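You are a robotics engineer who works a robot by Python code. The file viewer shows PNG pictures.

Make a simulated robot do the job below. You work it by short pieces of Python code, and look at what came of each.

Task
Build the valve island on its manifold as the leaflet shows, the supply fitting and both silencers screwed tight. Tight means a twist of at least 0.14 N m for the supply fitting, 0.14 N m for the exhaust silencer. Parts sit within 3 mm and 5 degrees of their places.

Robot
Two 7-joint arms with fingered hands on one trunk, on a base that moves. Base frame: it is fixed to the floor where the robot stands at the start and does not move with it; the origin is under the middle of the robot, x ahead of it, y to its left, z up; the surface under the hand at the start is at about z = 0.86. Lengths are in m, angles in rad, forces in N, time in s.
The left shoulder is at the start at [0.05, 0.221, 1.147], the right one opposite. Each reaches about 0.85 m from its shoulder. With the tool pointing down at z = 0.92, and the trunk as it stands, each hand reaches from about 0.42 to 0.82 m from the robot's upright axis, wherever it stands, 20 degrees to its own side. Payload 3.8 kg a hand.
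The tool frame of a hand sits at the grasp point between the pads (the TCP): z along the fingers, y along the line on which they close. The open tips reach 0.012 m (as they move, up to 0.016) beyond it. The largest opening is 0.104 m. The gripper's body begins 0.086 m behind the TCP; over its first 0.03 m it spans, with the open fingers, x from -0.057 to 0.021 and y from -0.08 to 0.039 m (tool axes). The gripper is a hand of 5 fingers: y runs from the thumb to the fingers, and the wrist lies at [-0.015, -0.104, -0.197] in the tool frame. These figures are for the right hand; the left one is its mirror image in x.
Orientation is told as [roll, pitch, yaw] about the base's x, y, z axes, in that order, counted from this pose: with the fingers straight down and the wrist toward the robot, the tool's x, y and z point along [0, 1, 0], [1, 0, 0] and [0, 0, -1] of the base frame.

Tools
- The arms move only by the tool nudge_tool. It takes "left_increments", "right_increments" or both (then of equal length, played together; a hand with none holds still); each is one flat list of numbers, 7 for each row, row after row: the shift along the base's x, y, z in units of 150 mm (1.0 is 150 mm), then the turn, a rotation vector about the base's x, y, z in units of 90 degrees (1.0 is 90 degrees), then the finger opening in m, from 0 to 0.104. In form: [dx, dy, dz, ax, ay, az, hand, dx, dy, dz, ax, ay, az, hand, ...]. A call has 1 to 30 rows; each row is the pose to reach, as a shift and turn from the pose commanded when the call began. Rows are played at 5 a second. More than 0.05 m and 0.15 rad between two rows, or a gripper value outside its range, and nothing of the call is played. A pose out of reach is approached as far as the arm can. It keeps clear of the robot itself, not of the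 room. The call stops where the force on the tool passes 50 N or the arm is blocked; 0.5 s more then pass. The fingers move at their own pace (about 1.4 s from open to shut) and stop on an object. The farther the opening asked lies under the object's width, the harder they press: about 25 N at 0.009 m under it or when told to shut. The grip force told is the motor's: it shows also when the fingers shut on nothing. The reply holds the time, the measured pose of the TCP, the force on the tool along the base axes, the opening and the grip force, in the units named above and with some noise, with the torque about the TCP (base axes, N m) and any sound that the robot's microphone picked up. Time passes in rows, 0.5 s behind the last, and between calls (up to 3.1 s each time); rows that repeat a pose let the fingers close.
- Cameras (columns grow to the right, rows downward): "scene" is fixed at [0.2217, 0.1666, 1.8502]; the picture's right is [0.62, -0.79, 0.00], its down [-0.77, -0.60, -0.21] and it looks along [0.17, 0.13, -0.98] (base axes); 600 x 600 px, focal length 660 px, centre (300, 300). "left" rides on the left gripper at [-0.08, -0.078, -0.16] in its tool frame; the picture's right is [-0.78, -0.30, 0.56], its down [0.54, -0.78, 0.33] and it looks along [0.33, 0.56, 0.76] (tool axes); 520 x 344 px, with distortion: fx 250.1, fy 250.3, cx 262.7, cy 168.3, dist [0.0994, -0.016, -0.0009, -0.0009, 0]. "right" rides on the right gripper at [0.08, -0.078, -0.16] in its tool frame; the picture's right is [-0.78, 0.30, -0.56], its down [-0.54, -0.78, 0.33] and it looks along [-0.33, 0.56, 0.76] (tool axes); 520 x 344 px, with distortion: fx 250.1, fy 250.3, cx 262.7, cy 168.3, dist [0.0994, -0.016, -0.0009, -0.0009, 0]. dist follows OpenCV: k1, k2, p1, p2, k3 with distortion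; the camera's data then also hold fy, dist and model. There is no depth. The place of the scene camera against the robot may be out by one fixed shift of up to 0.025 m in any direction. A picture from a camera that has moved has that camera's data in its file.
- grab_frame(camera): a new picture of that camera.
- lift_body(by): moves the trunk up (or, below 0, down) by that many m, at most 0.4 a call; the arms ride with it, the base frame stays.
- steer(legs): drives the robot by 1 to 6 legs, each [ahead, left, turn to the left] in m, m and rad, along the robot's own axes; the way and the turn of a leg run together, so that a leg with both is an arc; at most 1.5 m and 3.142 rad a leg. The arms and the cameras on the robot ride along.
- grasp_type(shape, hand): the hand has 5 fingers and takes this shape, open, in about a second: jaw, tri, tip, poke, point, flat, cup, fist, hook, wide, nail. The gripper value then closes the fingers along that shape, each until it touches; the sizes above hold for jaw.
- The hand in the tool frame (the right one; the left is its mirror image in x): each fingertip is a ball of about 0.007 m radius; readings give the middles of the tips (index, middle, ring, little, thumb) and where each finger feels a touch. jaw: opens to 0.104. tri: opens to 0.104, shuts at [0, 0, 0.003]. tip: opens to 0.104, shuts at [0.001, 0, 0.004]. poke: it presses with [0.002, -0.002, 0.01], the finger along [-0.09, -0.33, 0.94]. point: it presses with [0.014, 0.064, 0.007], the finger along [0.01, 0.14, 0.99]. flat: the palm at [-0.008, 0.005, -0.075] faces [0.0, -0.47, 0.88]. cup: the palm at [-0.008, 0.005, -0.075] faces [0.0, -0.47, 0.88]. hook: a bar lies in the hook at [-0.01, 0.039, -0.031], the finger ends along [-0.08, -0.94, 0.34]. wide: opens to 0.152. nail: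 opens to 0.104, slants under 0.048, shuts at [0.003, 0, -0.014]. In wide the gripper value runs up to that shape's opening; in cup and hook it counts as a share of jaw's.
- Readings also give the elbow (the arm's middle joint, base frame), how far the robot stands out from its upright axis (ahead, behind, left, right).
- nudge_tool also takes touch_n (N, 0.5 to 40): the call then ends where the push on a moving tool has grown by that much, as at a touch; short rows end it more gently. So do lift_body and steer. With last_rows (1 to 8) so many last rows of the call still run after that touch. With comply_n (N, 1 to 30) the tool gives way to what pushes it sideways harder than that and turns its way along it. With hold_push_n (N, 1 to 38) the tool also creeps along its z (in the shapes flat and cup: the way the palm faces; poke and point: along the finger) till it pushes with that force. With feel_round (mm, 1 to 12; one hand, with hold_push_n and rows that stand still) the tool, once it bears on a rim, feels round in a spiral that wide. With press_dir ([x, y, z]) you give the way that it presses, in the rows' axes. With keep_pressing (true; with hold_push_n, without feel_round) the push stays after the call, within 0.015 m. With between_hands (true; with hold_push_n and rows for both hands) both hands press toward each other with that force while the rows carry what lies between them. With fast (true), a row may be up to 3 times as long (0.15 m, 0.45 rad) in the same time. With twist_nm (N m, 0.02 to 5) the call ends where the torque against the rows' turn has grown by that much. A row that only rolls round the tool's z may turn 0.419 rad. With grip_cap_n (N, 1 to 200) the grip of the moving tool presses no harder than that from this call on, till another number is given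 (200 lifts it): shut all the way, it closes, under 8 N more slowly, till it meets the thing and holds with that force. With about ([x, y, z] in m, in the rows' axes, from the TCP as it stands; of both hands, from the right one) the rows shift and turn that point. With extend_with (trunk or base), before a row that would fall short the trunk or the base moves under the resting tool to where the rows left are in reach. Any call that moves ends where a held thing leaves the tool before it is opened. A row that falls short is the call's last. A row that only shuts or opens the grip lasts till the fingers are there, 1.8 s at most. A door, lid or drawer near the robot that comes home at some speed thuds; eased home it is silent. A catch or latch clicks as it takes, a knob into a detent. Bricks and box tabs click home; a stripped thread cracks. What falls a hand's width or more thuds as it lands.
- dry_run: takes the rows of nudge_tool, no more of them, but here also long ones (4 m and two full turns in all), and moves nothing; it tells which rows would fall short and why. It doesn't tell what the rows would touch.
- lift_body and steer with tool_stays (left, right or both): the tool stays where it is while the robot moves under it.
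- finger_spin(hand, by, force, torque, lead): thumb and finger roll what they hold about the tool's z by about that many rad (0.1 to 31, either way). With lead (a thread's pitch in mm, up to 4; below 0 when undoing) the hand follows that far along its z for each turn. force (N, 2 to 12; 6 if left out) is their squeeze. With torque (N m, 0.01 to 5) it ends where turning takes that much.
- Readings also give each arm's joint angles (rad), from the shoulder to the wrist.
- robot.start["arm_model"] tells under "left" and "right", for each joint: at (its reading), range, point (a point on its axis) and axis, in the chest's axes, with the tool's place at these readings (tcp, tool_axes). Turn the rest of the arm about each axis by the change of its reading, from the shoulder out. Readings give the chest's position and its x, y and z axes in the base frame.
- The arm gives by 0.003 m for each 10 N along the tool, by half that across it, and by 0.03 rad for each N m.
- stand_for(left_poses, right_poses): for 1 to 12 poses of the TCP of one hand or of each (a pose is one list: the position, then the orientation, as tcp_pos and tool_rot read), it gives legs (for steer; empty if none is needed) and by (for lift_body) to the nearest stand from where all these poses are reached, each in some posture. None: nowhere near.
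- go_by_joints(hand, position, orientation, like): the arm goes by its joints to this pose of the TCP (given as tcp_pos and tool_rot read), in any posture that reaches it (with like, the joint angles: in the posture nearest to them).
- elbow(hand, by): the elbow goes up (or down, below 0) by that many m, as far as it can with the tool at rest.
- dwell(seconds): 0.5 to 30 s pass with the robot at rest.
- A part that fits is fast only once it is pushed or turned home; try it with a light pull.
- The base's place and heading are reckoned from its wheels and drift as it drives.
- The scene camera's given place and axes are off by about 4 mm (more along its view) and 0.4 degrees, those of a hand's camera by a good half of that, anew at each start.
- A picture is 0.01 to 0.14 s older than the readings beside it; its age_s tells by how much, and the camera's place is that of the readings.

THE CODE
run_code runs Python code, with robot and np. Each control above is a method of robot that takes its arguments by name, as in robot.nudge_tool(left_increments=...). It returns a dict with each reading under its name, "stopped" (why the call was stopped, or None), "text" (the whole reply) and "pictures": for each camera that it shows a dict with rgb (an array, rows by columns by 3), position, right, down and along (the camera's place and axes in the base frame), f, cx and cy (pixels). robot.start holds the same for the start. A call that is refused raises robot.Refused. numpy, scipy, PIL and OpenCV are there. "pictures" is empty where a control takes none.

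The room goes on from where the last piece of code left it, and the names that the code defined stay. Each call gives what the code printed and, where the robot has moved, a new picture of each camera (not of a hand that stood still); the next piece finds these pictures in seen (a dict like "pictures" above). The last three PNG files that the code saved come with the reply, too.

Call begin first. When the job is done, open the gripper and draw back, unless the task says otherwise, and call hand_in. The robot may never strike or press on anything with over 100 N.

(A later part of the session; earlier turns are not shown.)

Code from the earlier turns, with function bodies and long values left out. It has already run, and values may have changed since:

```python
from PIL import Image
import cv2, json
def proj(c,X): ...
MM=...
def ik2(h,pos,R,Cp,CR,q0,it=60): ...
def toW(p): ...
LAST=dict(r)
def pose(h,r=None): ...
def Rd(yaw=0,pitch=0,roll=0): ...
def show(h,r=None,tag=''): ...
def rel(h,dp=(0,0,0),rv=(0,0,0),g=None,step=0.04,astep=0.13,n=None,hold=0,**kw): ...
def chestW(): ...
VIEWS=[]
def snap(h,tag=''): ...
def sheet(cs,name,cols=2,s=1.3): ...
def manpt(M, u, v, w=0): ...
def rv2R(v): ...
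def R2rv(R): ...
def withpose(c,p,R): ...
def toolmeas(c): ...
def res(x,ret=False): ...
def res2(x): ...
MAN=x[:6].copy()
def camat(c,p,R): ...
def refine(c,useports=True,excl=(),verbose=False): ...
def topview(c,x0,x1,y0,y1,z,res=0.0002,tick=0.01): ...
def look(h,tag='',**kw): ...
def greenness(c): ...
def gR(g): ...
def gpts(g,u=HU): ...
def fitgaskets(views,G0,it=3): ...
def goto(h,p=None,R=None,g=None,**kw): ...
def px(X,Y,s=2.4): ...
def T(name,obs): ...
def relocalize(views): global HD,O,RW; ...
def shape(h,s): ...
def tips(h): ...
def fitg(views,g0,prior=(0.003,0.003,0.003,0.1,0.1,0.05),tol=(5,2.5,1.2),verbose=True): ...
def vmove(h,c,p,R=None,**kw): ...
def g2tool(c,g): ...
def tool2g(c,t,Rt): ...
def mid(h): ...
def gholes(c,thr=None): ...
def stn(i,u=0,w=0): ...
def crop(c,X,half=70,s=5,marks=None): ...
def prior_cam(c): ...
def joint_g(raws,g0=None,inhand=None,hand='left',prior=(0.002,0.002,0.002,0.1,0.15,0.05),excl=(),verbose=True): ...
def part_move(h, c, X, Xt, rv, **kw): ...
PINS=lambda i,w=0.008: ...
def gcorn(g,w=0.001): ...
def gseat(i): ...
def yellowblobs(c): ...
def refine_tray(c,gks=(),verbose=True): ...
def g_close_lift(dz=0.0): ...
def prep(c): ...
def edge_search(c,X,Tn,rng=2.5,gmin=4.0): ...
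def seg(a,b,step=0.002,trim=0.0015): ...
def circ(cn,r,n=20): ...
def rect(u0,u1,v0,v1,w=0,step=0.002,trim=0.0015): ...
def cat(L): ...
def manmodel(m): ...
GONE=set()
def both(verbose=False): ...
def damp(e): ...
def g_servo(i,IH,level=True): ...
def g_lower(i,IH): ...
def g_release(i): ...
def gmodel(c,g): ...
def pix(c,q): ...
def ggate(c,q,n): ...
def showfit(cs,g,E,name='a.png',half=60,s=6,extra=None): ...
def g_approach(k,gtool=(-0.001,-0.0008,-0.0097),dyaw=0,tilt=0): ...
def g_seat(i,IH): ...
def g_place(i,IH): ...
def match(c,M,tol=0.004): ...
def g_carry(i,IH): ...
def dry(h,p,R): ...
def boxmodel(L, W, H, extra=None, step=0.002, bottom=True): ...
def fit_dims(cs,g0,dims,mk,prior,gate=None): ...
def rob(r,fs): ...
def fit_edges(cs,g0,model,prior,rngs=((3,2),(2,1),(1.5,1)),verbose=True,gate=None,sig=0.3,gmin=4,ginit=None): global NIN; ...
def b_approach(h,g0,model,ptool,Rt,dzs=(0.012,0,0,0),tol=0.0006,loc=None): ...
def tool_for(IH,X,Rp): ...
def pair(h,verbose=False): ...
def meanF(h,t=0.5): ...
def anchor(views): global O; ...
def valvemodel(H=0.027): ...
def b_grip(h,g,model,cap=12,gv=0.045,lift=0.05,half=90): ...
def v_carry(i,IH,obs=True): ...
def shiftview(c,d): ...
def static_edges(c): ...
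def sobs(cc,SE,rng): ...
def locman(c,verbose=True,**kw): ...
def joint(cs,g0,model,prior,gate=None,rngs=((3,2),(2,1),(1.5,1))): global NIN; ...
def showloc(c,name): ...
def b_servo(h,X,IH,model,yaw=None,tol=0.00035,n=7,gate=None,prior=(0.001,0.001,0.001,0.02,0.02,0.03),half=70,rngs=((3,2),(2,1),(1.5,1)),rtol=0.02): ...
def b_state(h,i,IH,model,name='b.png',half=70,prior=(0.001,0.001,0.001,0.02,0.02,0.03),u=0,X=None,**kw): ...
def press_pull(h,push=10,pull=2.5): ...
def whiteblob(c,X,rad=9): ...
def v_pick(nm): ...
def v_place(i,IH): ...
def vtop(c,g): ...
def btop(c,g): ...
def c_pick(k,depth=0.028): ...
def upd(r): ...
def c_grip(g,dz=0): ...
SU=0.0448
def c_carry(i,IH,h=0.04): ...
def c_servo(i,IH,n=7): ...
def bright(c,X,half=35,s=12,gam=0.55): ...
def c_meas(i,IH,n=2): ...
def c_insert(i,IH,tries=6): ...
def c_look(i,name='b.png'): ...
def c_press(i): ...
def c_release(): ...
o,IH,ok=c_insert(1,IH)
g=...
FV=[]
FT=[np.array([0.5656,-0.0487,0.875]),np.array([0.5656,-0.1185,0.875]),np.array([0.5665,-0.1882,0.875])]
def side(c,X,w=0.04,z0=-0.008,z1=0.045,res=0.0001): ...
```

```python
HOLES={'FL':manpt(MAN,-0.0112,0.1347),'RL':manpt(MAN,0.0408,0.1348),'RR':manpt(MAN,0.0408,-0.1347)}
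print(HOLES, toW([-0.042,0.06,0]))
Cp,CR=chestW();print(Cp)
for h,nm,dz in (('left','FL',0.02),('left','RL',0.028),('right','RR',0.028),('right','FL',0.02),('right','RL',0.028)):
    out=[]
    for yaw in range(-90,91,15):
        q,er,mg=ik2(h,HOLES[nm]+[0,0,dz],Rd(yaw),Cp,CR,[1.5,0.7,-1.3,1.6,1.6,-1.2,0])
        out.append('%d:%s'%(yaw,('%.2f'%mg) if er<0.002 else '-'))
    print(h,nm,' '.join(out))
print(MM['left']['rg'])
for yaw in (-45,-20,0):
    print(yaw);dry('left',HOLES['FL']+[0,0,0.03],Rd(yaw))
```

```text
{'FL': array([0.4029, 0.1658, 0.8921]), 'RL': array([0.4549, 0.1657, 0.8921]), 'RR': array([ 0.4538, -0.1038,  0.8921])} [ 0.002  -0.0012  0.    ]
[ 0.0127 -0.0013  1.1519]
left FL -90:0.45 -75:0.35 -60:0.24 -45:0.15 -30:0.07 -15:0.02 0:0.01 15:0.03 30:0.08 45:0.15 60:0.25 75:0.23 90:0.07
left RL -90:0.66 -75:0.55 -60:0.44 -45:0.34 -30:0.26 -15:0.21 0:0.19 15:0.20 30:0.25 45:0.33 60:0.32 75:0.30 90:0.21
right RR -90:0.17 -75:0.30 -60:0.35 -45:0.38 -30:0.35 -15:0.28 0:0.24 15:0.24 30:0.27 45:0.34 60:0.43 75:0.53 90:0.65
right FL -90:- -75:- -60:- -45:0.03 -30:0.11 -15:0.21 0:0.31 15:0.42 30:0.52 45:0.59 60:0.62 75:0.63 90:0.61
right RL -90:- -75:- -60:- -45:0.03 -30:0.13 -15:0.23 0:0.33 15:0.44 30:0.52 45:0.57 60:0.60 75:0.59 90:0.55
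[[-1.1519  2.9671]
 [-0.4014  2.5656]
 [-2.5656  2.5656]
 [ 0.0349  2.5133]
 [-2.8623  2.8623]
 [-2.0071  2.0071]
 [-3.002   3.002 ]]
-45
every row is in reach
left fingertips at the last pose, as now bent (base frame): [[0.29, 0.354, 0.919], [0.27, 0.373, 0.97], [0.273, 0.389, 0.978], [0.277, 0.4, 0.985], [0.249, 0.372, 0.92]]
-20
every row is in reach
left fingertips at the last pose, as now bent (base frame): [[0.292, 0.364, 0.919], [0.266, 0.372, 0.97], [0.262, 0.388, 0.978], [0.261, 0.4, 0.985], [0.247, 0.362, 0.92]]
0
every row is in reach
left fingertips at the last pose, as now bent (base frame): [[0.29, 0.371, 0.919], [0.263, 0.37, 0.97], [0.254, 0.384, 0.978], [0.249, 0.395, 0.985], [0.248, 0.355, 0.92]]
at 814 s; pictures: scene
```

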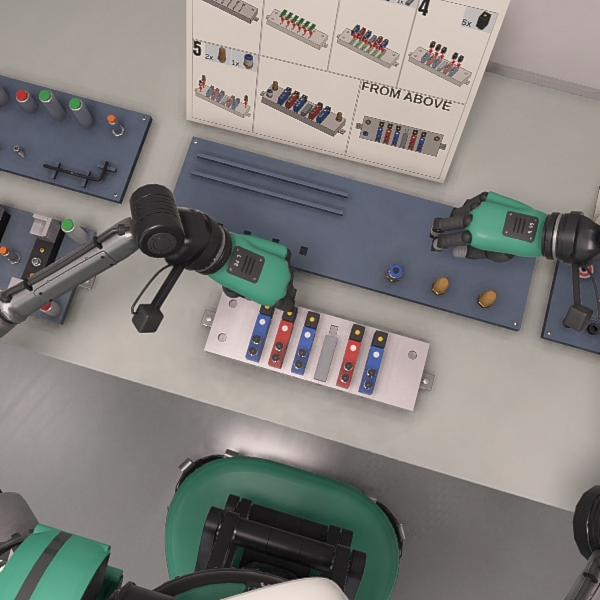

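```python
def revmodel(circs,cones,hx=None,occ=None):
    # origin: middle of the hex's underside. circs: (r,z,part) part 'all','far','near'; cones (r0,z0,r1,z1); hx (R,z0,z1); occ [(r,z0,z1)]
    def model(c,g):
        cl=(c['position']-g[:3])@gR(g);out=[];D=np.hypot(*cl[:2]);a0=np.arctan2(cl[1],cl[0])
        for r,z,part in circs:
            X,T=circ([0,0,z],r,max(14,int(2*np.pi*r/0.0016)));s=X[:,:2]@cl[:2]/D/r
            m=np.ones(len(X),bool) if part=='all' else (s<-0.2 if part=='far' else s>0.2)
            out.append((X[m],T[m]))
        for r0,z0,r1,z1 in cones:
            k=(r1-r0)/(z1-z0);rc=r0+k*(cl[2]-z0);a=np.arccos(np.clip(rc/D,-1,1))
            for s in (1,-1):
                d=np.array([np.cos(a0+s*a),np.sin(a0+s*a),0]);out.append(seg(d*r0+[0,0,z0],d*r1+[0,0,z1],0.0015,0.0005))
        if hx:
            R_,z0,z1=hx
            for k in range(6):
                p=R_*np.array([np.cos(k*np.pi/3),np.sin(k*np.pi/3),0]);q=R_*np.array([np.cos((k+1)*np.pi/3),np.sin((k+1)*np.pi/3),0]);m=(p+q)/2
                v=(cl-m)@m/np.linalg.norm(m)/np.linalg.norm(cl-m)
                if v>0.12: out.append(seg(p+[0,0,z0],q+[0,0,z0],0.0015,0.0015))
                if v<0.05: out.append(seg(p+[0,0,z1],q+[0,0,z1],0.0015,0.0015))
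        X,T=cat(out);keep=np.ones(len(X),bool)
        for r,z0,z1 in occ or []:
            for z in np.linspace(z0,z1,12):
                t=(z-X[:,2])/(cl[2]-X[:,2]);P=X+t[:,None]*(cl-X)
                keep&=~((t>0.004)&(np.hypot(P[:,0],P[:,1])<r))
        return X[keep],T[keep]
    return model
def SFm(p):
    rb,zb,rd,zd,rs,R_,zh=p
    return revmodel([(rd,zd,'all'),(rb,zb,'far')],[(rs,0.010,rs,0.022)],(R_,0.0005,zh),[(rs-0.0003,zh,0.026)])
def SIm(p):
    rt,zt,r0,r1,R_,zh=p
    return revmodel([(rt,zt,'all')],[(r0,0.011,r1,0.032)],(R_,0.0005,zh),[(r1-0.0003,zh,0.033)])
def fitshape(cs,mk,p0,g0,sp,sg=(0.001,0.001,0.0001,0.3,0.001,0.001)):
    best=None
    for yaw in np.radians([0,15,30,45]):
        gi=np.array(g0,float);gi[3]=yaw
        g,E=fit_edges(cs,gi,mk(p0),(0.001,0.001,0.0001,0.15,0.001,0.001),verbose=False)
        if best is None or NIN>best[0]: best=(NIN,g)
    x0=np.r_[best[1],p0];x=x0.copy();pr=np.r_[sg,sp]
    for rng in (2.5,2,1.5,1.5):
        rows=[];J=[]
        for c in cs:
            def pts(x):
                X,T=mk(x[6:])(c,x[:6]);R=gR(x[:6]);return X@R.T+x[:3],T@R.T
            X,T=pts(x);q,n,ok,b=edge_search(c,X,T,rng,3);uv=proj(c,X);r0=((uv-q)*n).sum(1)
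            Jc=np.zeros((len(X),len(x)))
            for k in range(len(x)):
                xx=x.copy();xx[k]+=2e-6;X2,_=pts(xx)
                if len(X2)==len(X): Jc[:,k]=((proj(c,X2)-uv)*n).sum(1)/2e-6
            rows.append(r0[ok]);J.append(Jc[ok])
        r=np.concatenate(rows);J=np.vstack(J);d=np.zeros(len(x))
        for it in range(6):
            w=1/(1+((r+J@d)/0.35)**2)/0.3**2
            d=-np.linalg.solve((J.T*w)@J+np.diag(1/pr**2),(J.T*w)@r+(x-x0)/pr**2)
        x=x+d
    print((x[:3]*1000).round(2),np.degrees(x[3:6]).round(1),(x[6:]*1000).round(2),(np.abs(r)<0.4).sum(),len(r))
    return x[:6],x[6:]
gS,pS=fitshape(FV,SFm,[0.0092,0.0268,0.0048,0.028,0.010,0.0114,0.006],np.r_[0.5656,-0.0487,0.875,0,0,0],[0.001]*7)
SF=SFm(pS);g,E=fit_edges(FV,gS,SF,(0.001,0.001,0.0001,0.1,0.001,0.001));showfit(FV,g+[0,0,0,0,0,0],E,'a.png',half=50,s=5)
cand=[c for c in VIEWS if c['h']=='right' and c['id']>len(VIEWS)-260 and 0<proj(c,FT[1])[0][0]<240 and 120<proj(c,FT[1])[0][1]<315]
print(len(cand));SV=[];
for c in cand[::-1]:
    if all(np.linalg.norm(c['position']-k['position'])>0.015 for k in SV): SV.append(locman(c))
gI,pI=fitshape(SV,SIm,[0.0064,0.036,0.0093,0.0083,0.0114,0.006],np.r_[0.5656,-0.1185,0.875,0,0,0],[0.001]*6)
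SI=SIm(pI);g,E=fit_edges(SV,gI,SI,(0.001,0.001,0.0001,0.1,0.001,0.001));showfit(SV[:3],g,E[:3],'b.png',half=55,s=5)
```

```text
[564.7  -49.79 875.13] [48.5 -0.   0. ] [ 9.29 28.48  4.77 29.25  9.86 11.61  6.76] 103 122
fit [564.61 -49.94 875.19] [57.87  0.05  0.04] n [55, 51, 46] in 126 sd [0.06 0.1  0.13] [1.19 0.08 0.08]
54
right edges 217 / 299 shift [ 0.   0.4 -0.3  1.1 -0.8 -0.9]
right edges 132 / 158 shift [ 0.2  0.2 -0.7 -0.8 -0.4  0.4]
right edges 212 / 263 shift [ 0.   0.9 -0.7  0.5 -1.1 -0.4]
right edges 0 / 0 shift [0. 0. 0. 0. 0. 0.]
right edges 0 / 0 shift [0. 0. 0. 0. 0. 0.]
right edges 0 / 0 shift [0. 0. 0. 0. 0. 0.]
[ 564.42 -119.3   875.32] [ 4.7  0.  -0. ] [ 6.2  37.62  9.48  8.67 11.72  7.23] 192 275
fit [ 564.43 -119.3   875.25] [ 5.29  0.05 -0.06] n [59, 59, 63, 58, 13, 18] in 201 sd [0.04 0.07 0.09] [1.05 0.08 0.08]
at 814 s; pictures: a.png, b.png
```

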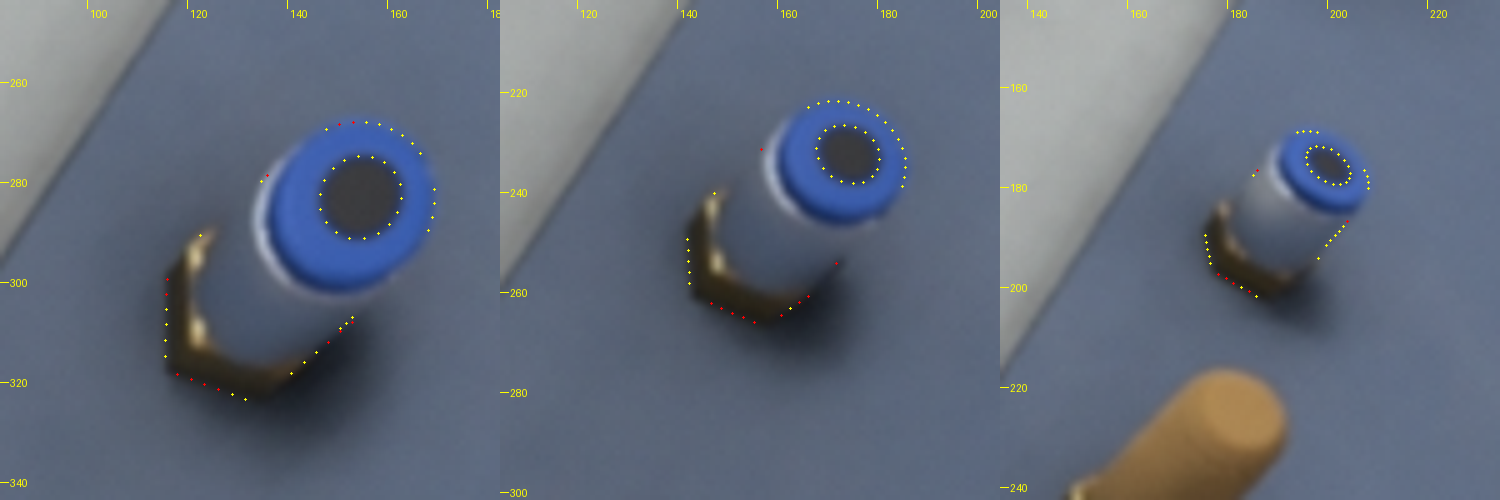

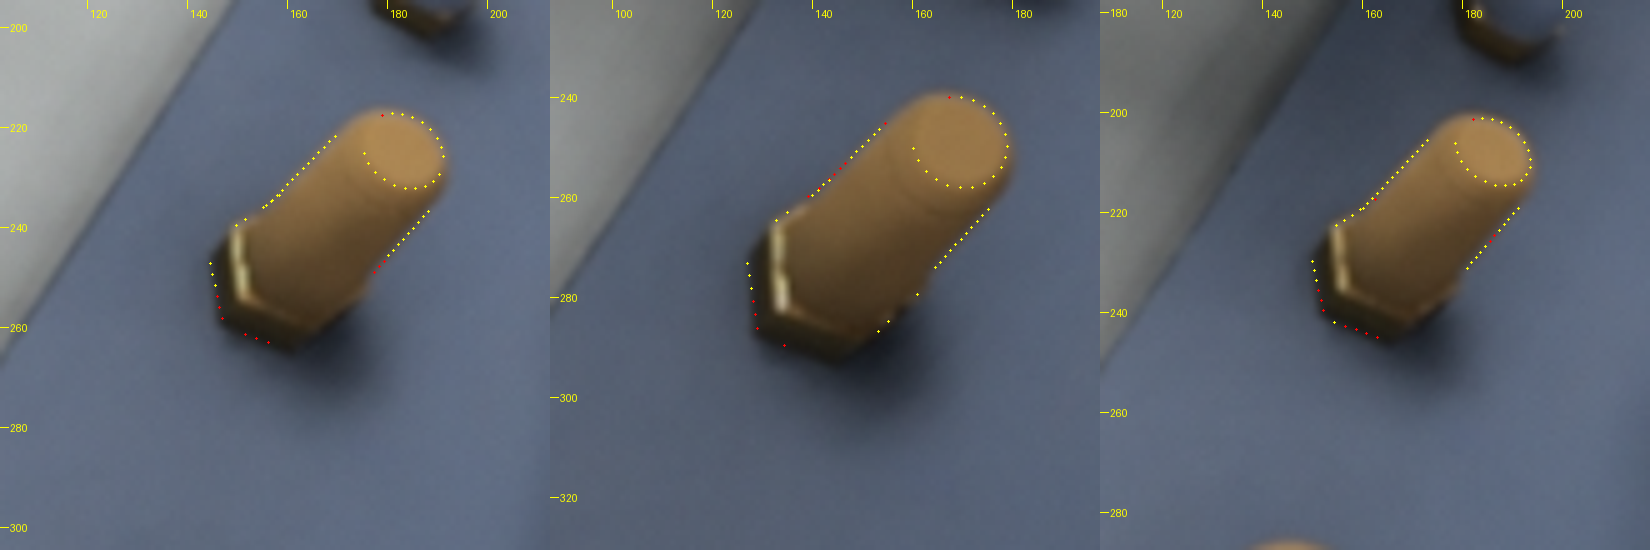

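```python
goto('right',[0.60,-0.22,0.975],Rd(90,-25))
FV2=[locman(snap('right'))]
goto('left',[0.60,0.12,0.975],Rd(-90,-10),g=0.02)
LV=[]
for y in (0.03,-0.04,-0.08):
    goto('left',[0.607,y,0.955],Rd(-90,-25),hold=2);LV.append(locman(snap('left')))
goto('left',[0.607,0.09,0.955],Rd(-90,-25),hold=2)
sheet(LV+FV2,'b.png',s=1.5)
gS,pS=fitshape(FV+LV[:2],SFm,pS,gS,[0.001]*7);SF=SFm(pS)
g,E=fit_edges(LV[:2],gS,SF,(0.0003,0.0003,0.0001,0.1,0.001,0.001));showfit(LV[:2],g,E,'a.png',half=50,s=6)
gI,pI=fitshape(SV[:3]+LV,SIm,pI,gI,[0.001]*6);SI=SIm(pI)
gI2,pI2=fitshape(FV2+LV,SIm,pI,np.r_[0.5648,-0.189,0.875,0,0,0],[0.00005]*6)
g,E=fit_edges(LV,gI,SI,(0.0003,0.0003,0.0001,0.1,0.001,0.001));showfit(LV,g,E,'c.png',half=50,s=5)
```

```text
right edges 244 / 325 shift [ 0.3  1.2  0.5 -3.5  0.5  0.8]
left edges 117 / 137 shift [-0.3 -0.4  0.2 -1.4  0.3  1. ]
left edges 51 / 54 shift [ 0.1  0.  -0.2 -0.8  0.3  0.1]
left edges 37 / 37 shift [-0.4  0.   0.   0.   0.1  0.2]
[564.8  -49.63 874.74] [-0.2  0.   0. ] [ 9.17 28.92  4.72 29.45  9.88 11.95  6.06] 216 248
fit [564.78 -49.55 874.76] [0.06 0.03 0.03] n [49, 50] in 93 sd [0.09 0.16 0.14] [2.09 0.08 0.08]
[ 564.4  -119.4   874.96] [ 0.4 -0.  -0.1] [ 6.25 38.06  9.31  8.59 12.1   6.19] 332 392
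[ 564.15 -189.3   874.96] [-2. -0. -0.] [ 6.28 38.1   9.32  8.6  12.12  6.18] 180 210
fit [ 564.32 -119.25  874.97] [-0.48 -0.04 -0.05] n [67, 61, 63] in 180 sd [0.07 0.17 0.13] [1.57 0.08 0.08]
at 822 s; pictures: scene, right, left, b.png, a.png, c.png
```

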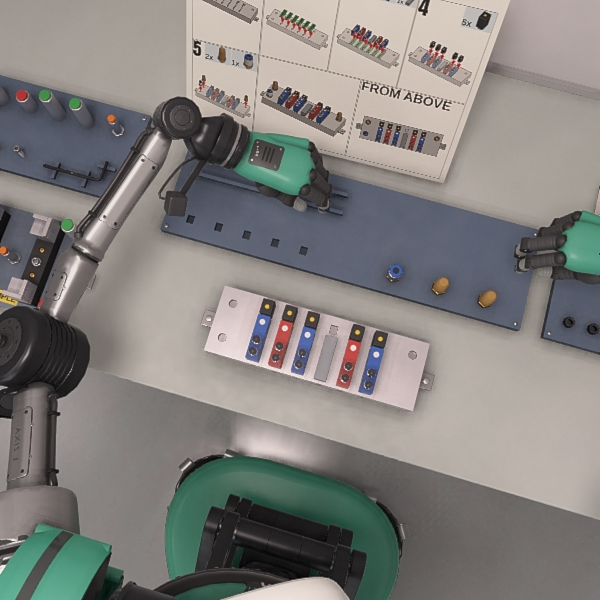

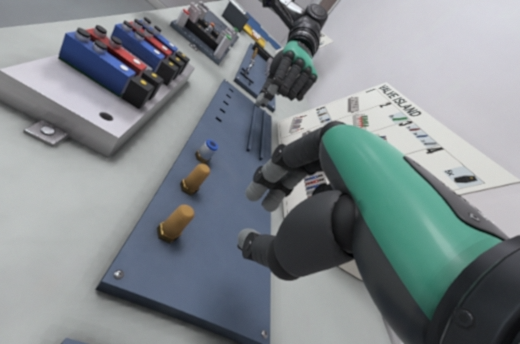

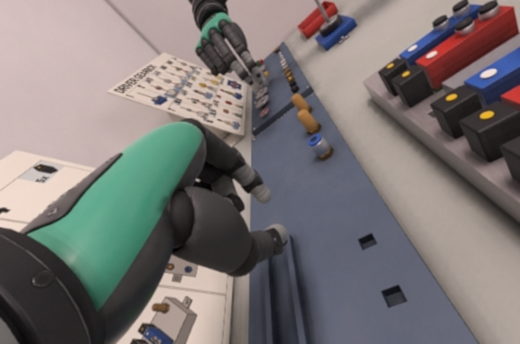

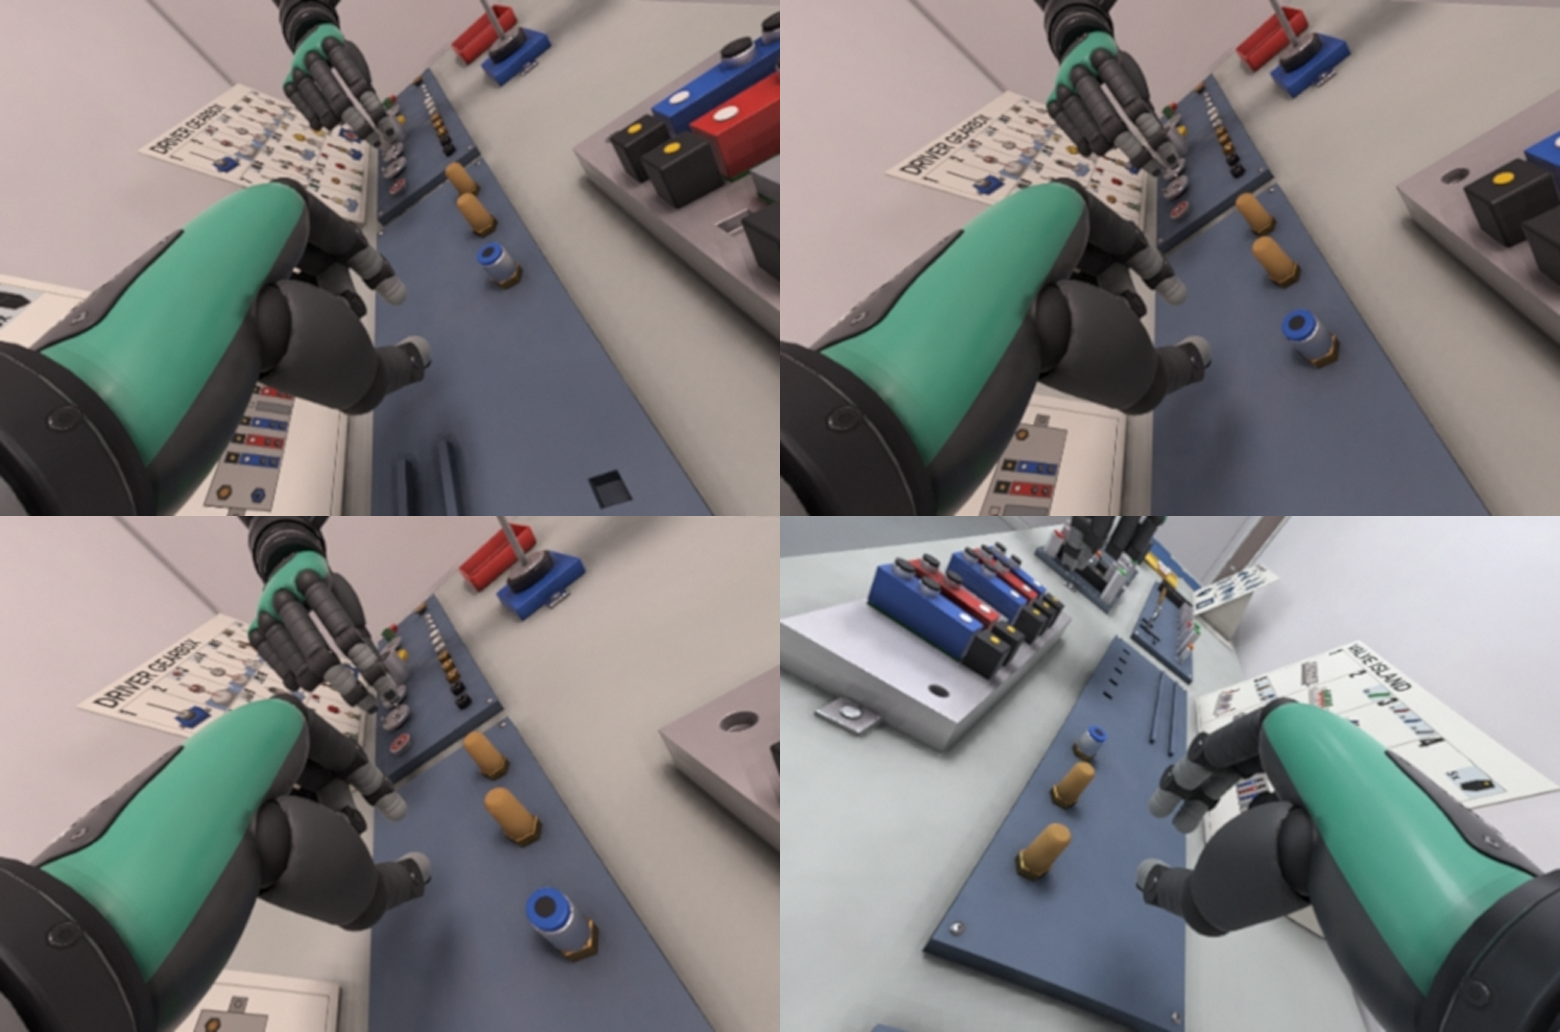

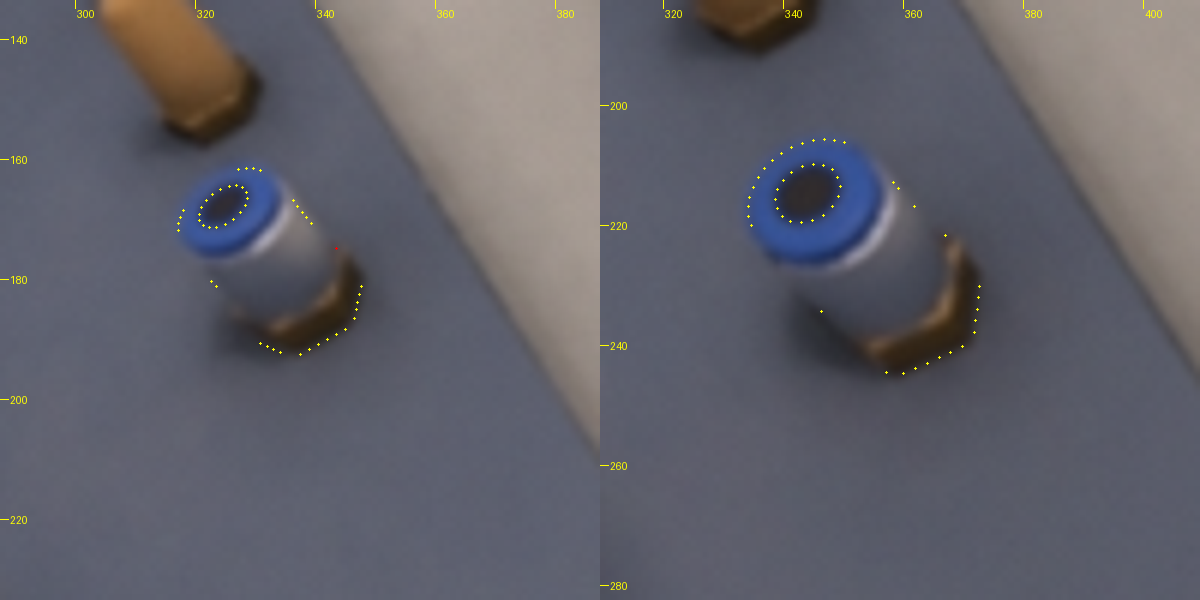

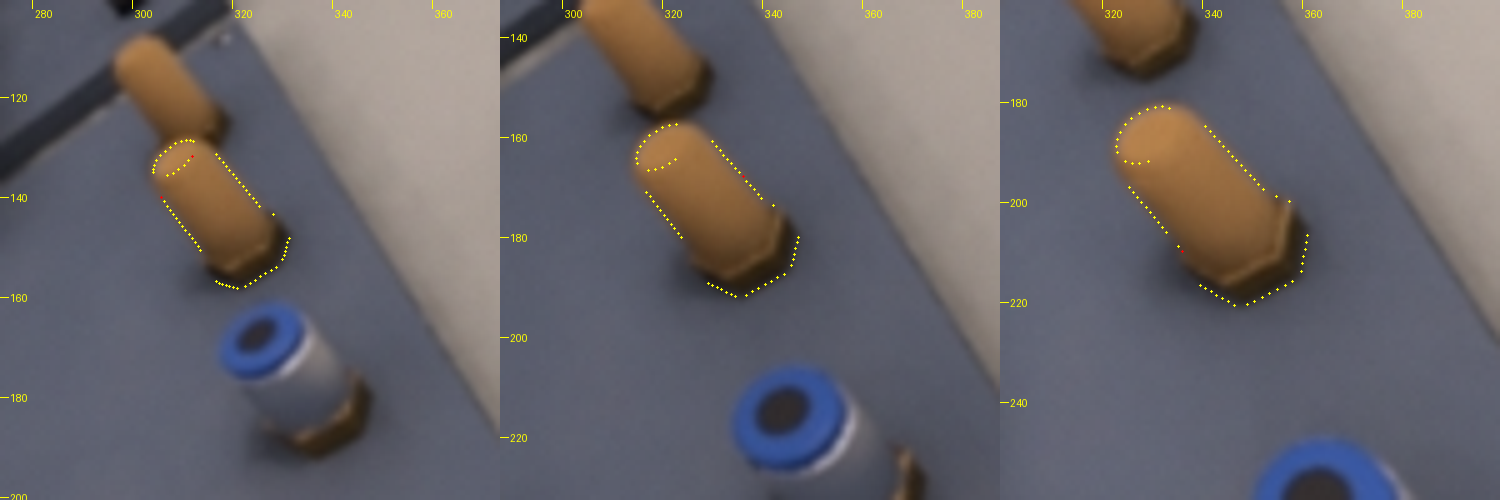

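```python
FG=[np.r_[0.5648,-0.0496,0.875,0,0,0],np.r_[0.5644,-0.1194,0.875,0,0,0],np.r_[0.5641,-0.1893,0.875,0,0,0]]
goto('right',[0.58,-0.15,1.0],Rd(60))
shape('right','tip');rel('right',g=0.034,n=1,hold=1)
def f_pick(g0,model,yaw,depth,htop):
    h='right';Rt=Rd(yaw);ptool=np.array([0.0005,-0.0003,depth])
    goto(h,[g0[0],g0[1],0.985],Rt,g=0.034)
    goto(h,[g0[0],g0[1],0.875+htop+0.018],Rt,hold=2)
    for dz in (htop+0.014-depth,0.008,0.002,0,0,None):
        c=locman(snap(h),False);g,E,cs=joint([c],g0,model,(0.0004,0.0004,0.0001,0.1,0.002,0.002),rngs=((4,3),(3,2),(2,1),(1.5,1)));c=cs[0]
        t=g2tool(c,g)[0];print('in tool',(t*1000).round(1),NIN,((g[:3]-g0[:3])*1000).round(1))
        if dz is None: break
        d=g[:3]-Rt@ptool+[0,0,dz]-c['tp']
        if dz==0 and np.abs(d[:2]).max()<0.0006 and abs(d[2])<0.0012: break
        r=rel(h,damp(d),R2rv(Rt@c['tR'].T)*(dz>0),step=0.005,hold=2,touch_n=3)
        if r['stopped']: show(h,r);break
    showfit([c],g,E,'a.png',half=80,s=5);print(tips(h)[[0,4]],LAST['right_joint angles'])
    return g,g2tool(c,g)
g,IH=f_pick(FG[0],SF,60,0.0215,0.029)
cl=snap('left');Image.fromarray(crop(cl,FG[0][:3]+[0,0,0.02],60,6)).save('b.png')
```

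```text
in tool [-0.5  2.  46.8] 54/55 [-0.1  0.2 -0. ]
in tool [ 1.2  0.7 42.7] 52/54 [-0.3  0.2 -0. ]
in tool [ 0.3 -0.9 30.5] 53/55 [-0.2  0.2 -0. ]
in tool [ 0.2 -0.6 24. ] 51/57 [-0.3  0.2 -0. ]
in tool [ 0.6 -0.6 22.2] 52/56 [-0.2  0.2 -0. ]
[[ 0.0007  0.0241  0.0043]
 [ 0.0004 -0.025   0.0039]] [1.515, 0.674, -1.442, 1.567, 1.538, -0.939, -0.202]
at 833 s; pictures: scene, right, a.png, b.png
```

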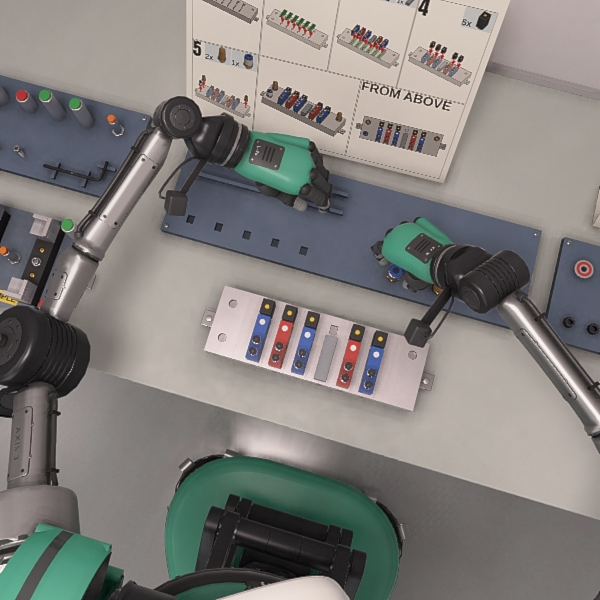

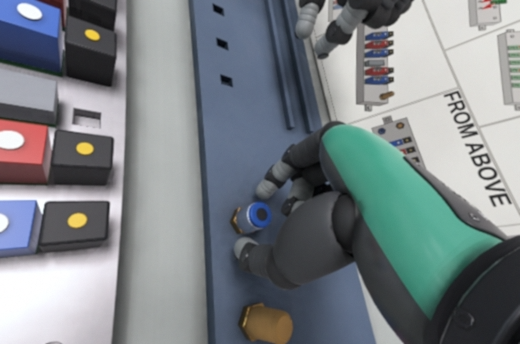

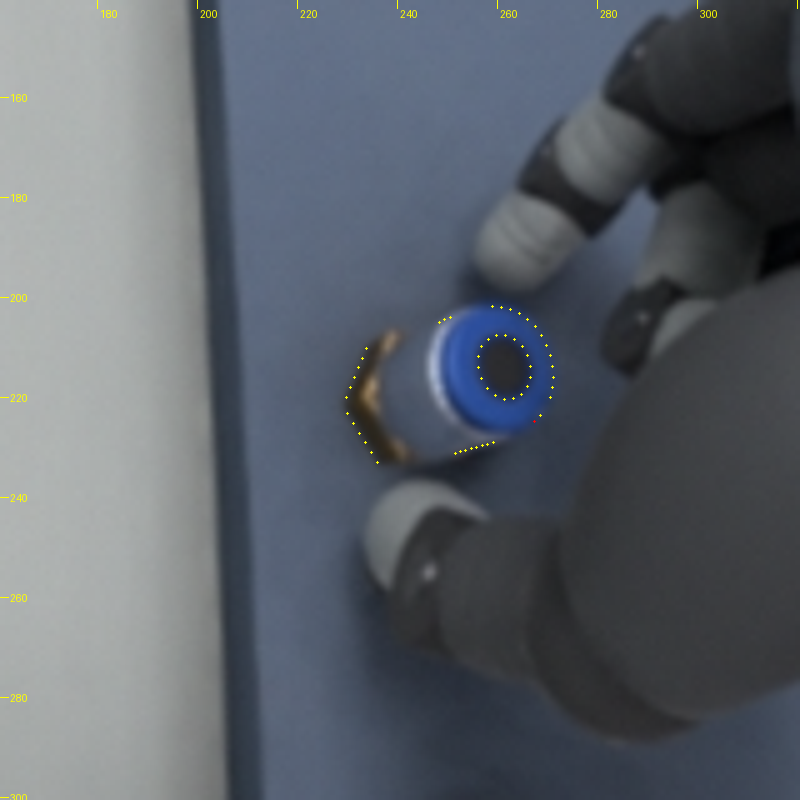

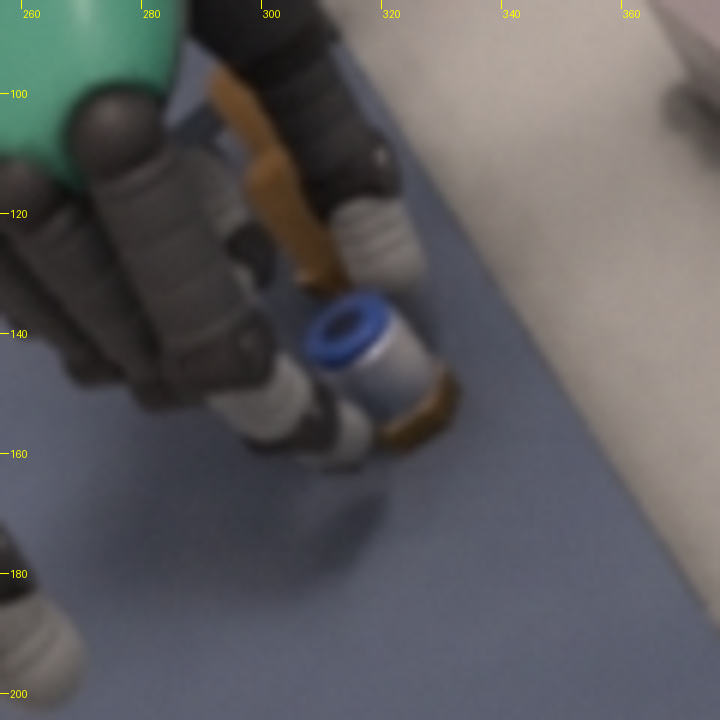

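```python
def f_grip(IH,model):
    h='right'
    r=rel(h,g=0.0,n=1,hold=2,grip_cap_n=7);show(h,r);print(tips(h)[[0,4]])
    r=rel(h,[0,0,0.014],n=7,touch_n=5);show(h,r)
    if r['stopped']: return IH,False
    r=rel(h,[0,0,0.02],n=3,hold=2);show(h,r)
    cs=pair(h,True);g,E,cs=joint(cs,tool2g(cs[0],*IH),model,(0.001,0.001,0.001,0.1,0.05,0.05),rngs=((4,3),(3,2),(2,1),(1.5,1)));IH=g2tool(cs[0],g)
    print((IH[0]*1000).round(1),np.degrees(g[3:]).round(1),NIN);showfit(cs,g,E,'a.png',half=50,s=7)
    return IH,LAST['right_finger_gap']>0.01
IH,ok=f_grip(IH,SF);print(ok)
```

```text
right p [ 0.5647 -0.0498  0.8979] rpy [ 0.1 -0.1 60. ] F [0.  0.  1.4] T [ 0.02 -0.01  0.01] gap 0.0175 gf 6.8 stop: None [('right_touch', [[0.0005, 0.0098, 0.0044], None, None, None, [0.0003, -0.0098, 0.0026]])]
[[-0.0009  0.0156  0.0039]
 [-0.0005 -0.0149  0.0028]]
 right p [ 0.565  -0.0508  0.9138] rpy [ 0.1 -0.2 60. ] F [-0.6 -0.4 -0.3] T [-0.03 -0.02 -0.02] gap 0.0175 gf 7.3 stop: None [('right_touch', [[0.0001, 0.0103, 0.0039], None, None, None, [0.0004, -0.0101, 0.0031]])]
 right p [ 0.5653 -0.05    0.9347] rpy [ 0.1 -0.1 60. ] F [ 0.6 -0.8 -0.3] T [ 0.01 -0.    0.02] gap 0.0175 gf 7.4 stop: None [('right_touch', [[0.0002, 0.0096, 0.0039], None, None, None, [-0.0003, -0.0094, 0.0026]])]
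left edges 166 / 218 shift [ 0.9 -0.1 -0.4 -0.7  0.1  0.2]
right edges 125 / 168 shift [ 0.1 -0.4 -0.4 -1.5 -1.1 -0.6]
[-0.6 -0.8 23.4] [ 0.   0.6 -2.5] 72/75
True
at 838 s; pictures: scene, right, a.png
```

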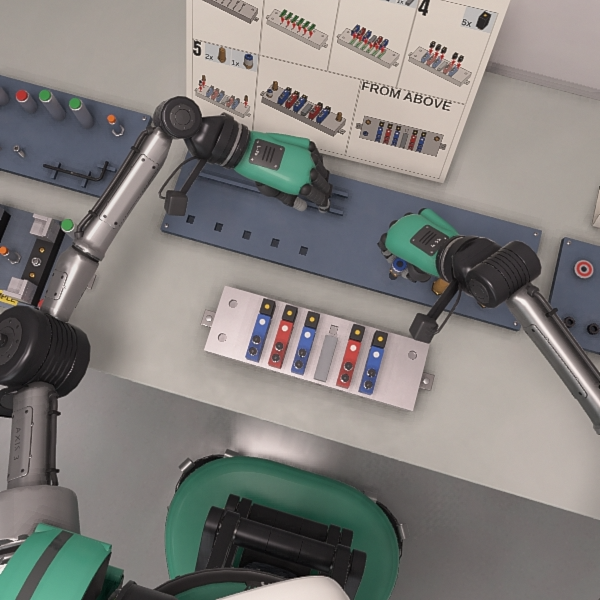

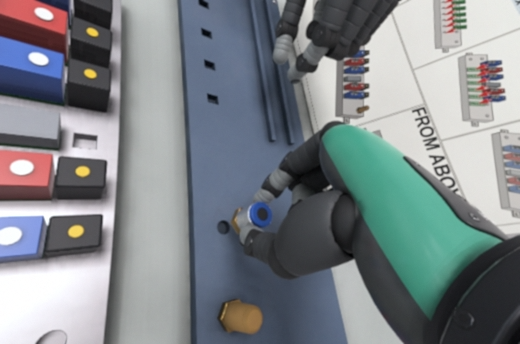

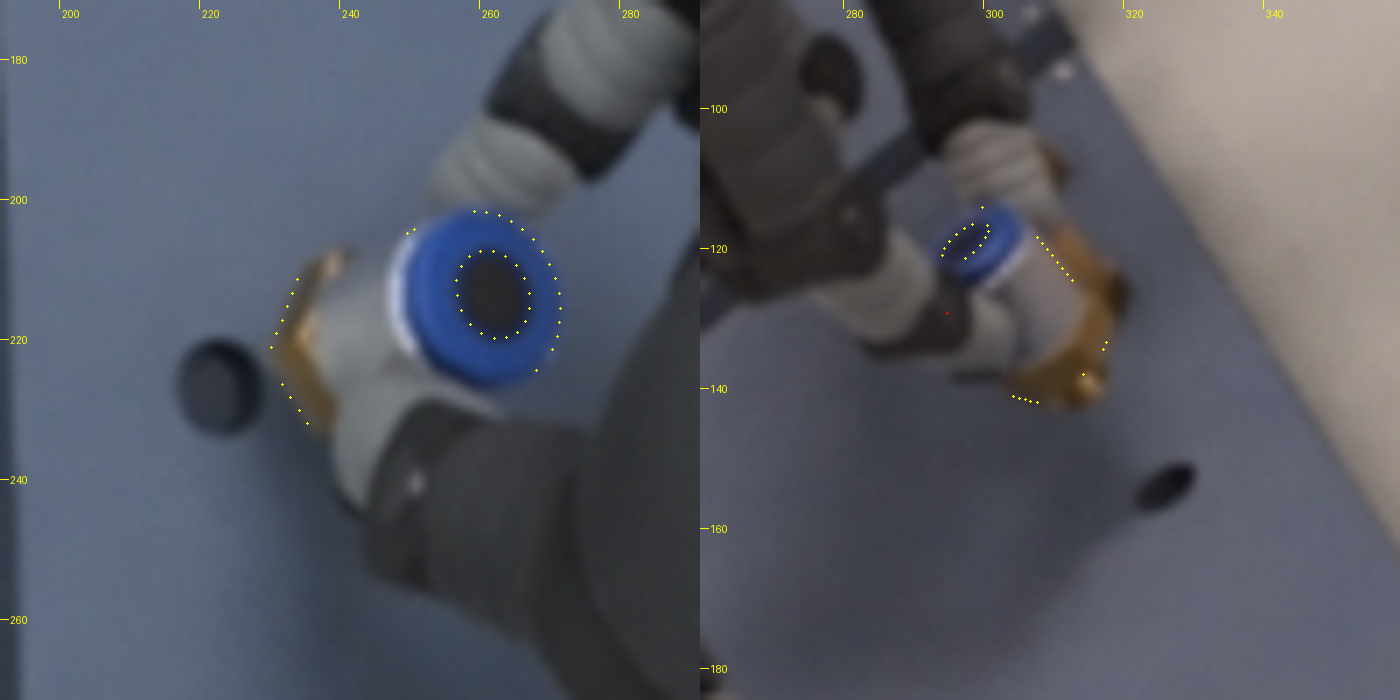

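```python
def f_carry(X,IH,yaw,obs,h0=0.03):
    p0,_=pose('right');rel('right',[0,0,0.99-p0[2]],n=3)
    goto('left',obs,Rd(-90,-28))
    R=Rd(yaw);Rp=R@IH[1];tilt=np.cross(Rp[:,2],[0,0,1]);R=rv2R(tilt*0.7)@R
    p=X+[0,0,h0]-R@IH[0]
    goto('right',[p[0],p[1],0.99],R,step=0.025)
    r=goto('right',p,R,hold=2,step=0.015);show('right',r);print(LAST['right_joint angles'])
def f_meas(X,IH,model,n=2,L=0.006,prior=(0.0007,0.0007,0.0007,0.05,0.02,0.02),wide=False):
    o=[]
    for k in range(n):
        cs=pair('right');g,E,cs=joint(cs,tool2g(cs[0],*IH),model,prior,rngs=(((4,3),) if wide else ())+((2.5,2),(2,1),(1.5,1)));IH=g2tool(cs[0],g);a=gR(g)[:,2]
        o.append(np.r_[g[:3]-a*L+[0,0,L]-X,np.cross(a,[0,0,1])])
    o=np.mean(o,0);print('  stub off',(o[:3]*1000).round(2),'fix tilt',np.degrees(o[3:5]).round(1),'yaw %.1f'%np.degrees(g[3]),NIN,'inhand',(IH[0]*1000).round(1));showfit(cs,g,E,'a.png',half=45,s=350/45)
    global CS;CS=cs
    return o,IH,g
f_carry(HOLES['FL'],IH,60,HOLES['FL']+[0.15,0.08,0.05],0.02)
o,IH,g=f_meas(HOLES['FL'],IH,SF,wide=True)
Image.fromarray(np.hstack([side(CS[1],g[:3],z0=-0.025,z1=0.035),side(CS[0],g[:3],z0=-0.025,z1=0.035)])).save('b.png')
```

```text
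right p [0.4032 0.1649 0.9354] rpy [ 0.3 -1.6 59.8] F [ 0.1 -0.1 -0.1] T [ 0.    0.   -0.03] gap 0.0175 gf 7.1 stop: None [('right_touch', [[-0.0002, 0.0103, 0.0045], None, None, None, [-0.0001, -0.0096, 0.0033]])]
[1.662, 0.25, -1.566, 1.854, 1.124, -1.019, 0.674]
  stub off [ 1.39 -0.97 19.34] fix tilt [0.9 0.7] yaw -0.8 63/72 inhand [-0.6 -0.8 22.7]
at 844 s; pictures: scene, right, left, a.png, b.png
```

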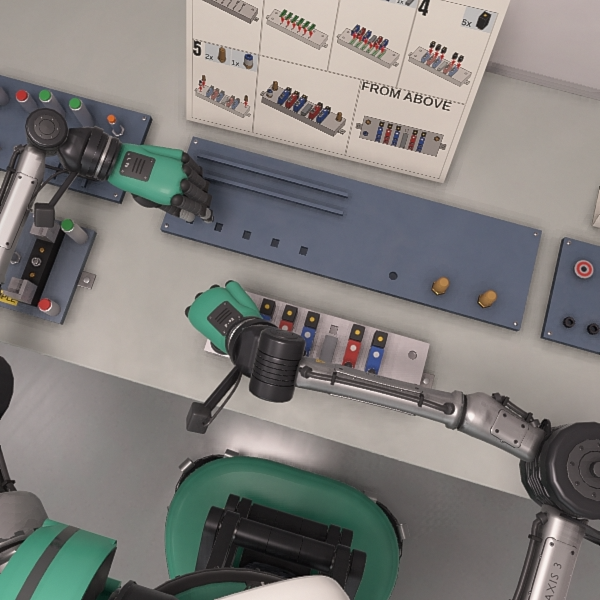

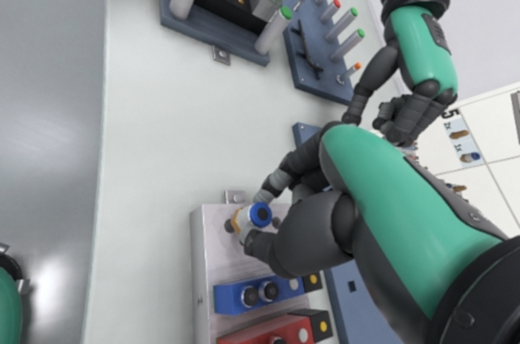

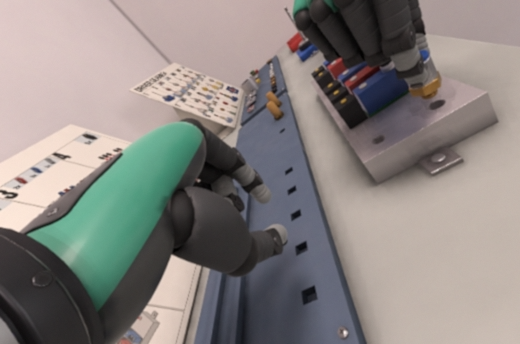

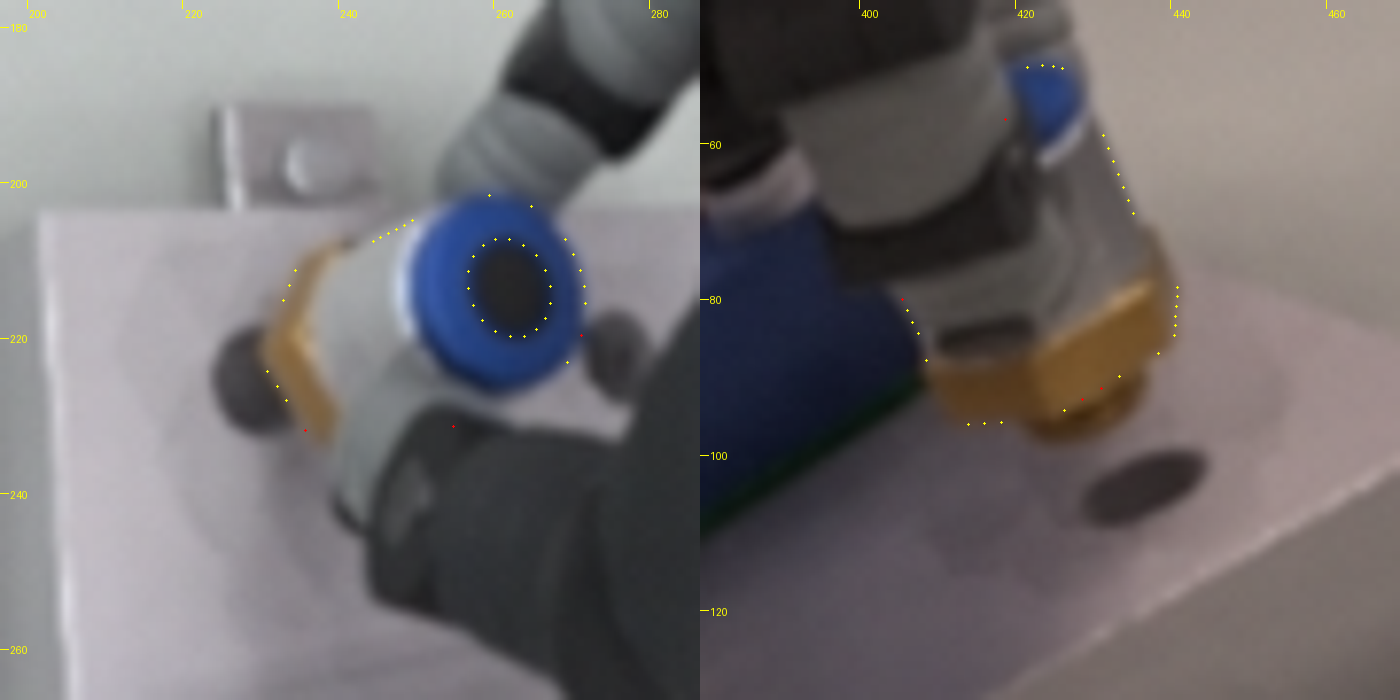

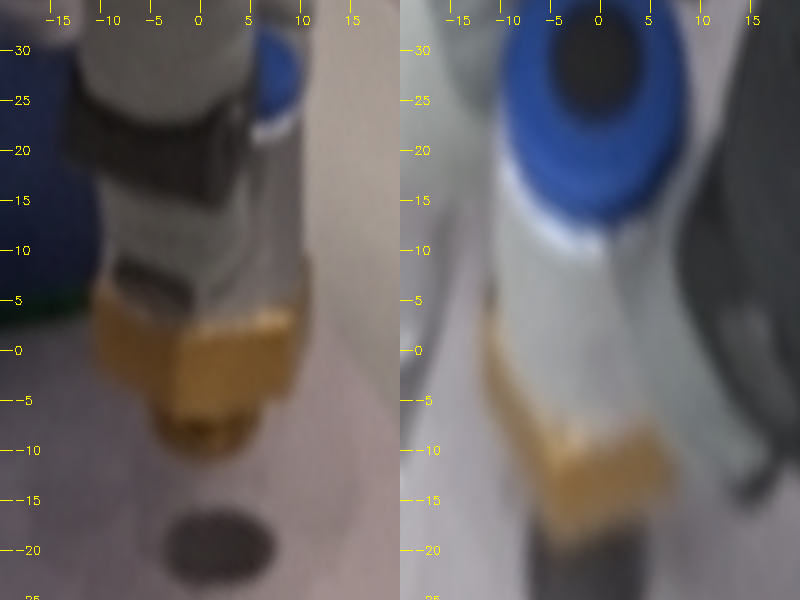

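```python
def with_stub(M):
    S=revmodel([(0.005,-0.008,'near')],[(0.0055,-0.007,0.0055,-0.001)],None,[(0.012,0.0002,0.006)])
    def model(c,g): return cat([M(c,g),S(c,g)])
    return model
SFs,SIs=with_stub(SF),with_stub(SI)
def f_servo(X,IH,model,hz=0.011,n=6,tol=0.00045):
    for k in range(n):
        o,IH,g=f_meas(X,IH,model,L=0.008)
        e=np.r_[-o[:2],hz-o[2]];rv=np.r_[o[3:5],0]
        if np.abs(e[:2]).max()<tol and abs(e[2])<0.0012 and np.abs(rv).max()<0.02 or k==n-1: break
        rv=np.where(np.abs(rv)<0.012,0,rv)*0.7
        if abs(e[2])<0.001: e[2]=0
        e[:2][np.abs(e[:2])<0.00025]=0
        tipp=g[:3]-gR(g)[:,2]*0.008
        part_move('right',CS[0],tipp,tipp+damp(e),rv,hold=2,step=0.01)
    return o,IH,g
o,IH,g=f_servo(HOLES['FL'],IH,SFs);show('right')
```

```text
stub off [ 1.25 -0.92 19.43] fix tilt [0.7 0.4] yaw -1.7 71/82 inhand [-0.3 -0.8 22.5]
  stub off [ 0.24  0.5  11.73] fix tilt [0.4 0.4] yaw -2.1 67/77 inhand [-0.3 -0.7 22.7]
  stub off [ 0.54 -0.28 11.24] fix tilt [0.1 0.1] yaw -3.0 67/74 inhand [-0.4 -0.5 23. ]
  stub off [ 0.47 -0.06 11.24] fix tilt [-0.1  0. ] yaw -3.8 67/77 inhand [-0.3 -0.4 23. ]
  stub off [ 0.34  0.05 11.24] fix tilt [-0.2  0.2] yaw -2.4 67/73 inhand [-0.1 -0.4 23. ]
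 right p [0.4029 0.166  0.9281] rpy [ 0.3 -1.6 59.8] F [-0.4  0.7 -0.4] T [ 0.03  0.03 -0.02] gap 0.0175 gf 6.4 stop: None
at 847 s; pictures: scene, right, a.png
```

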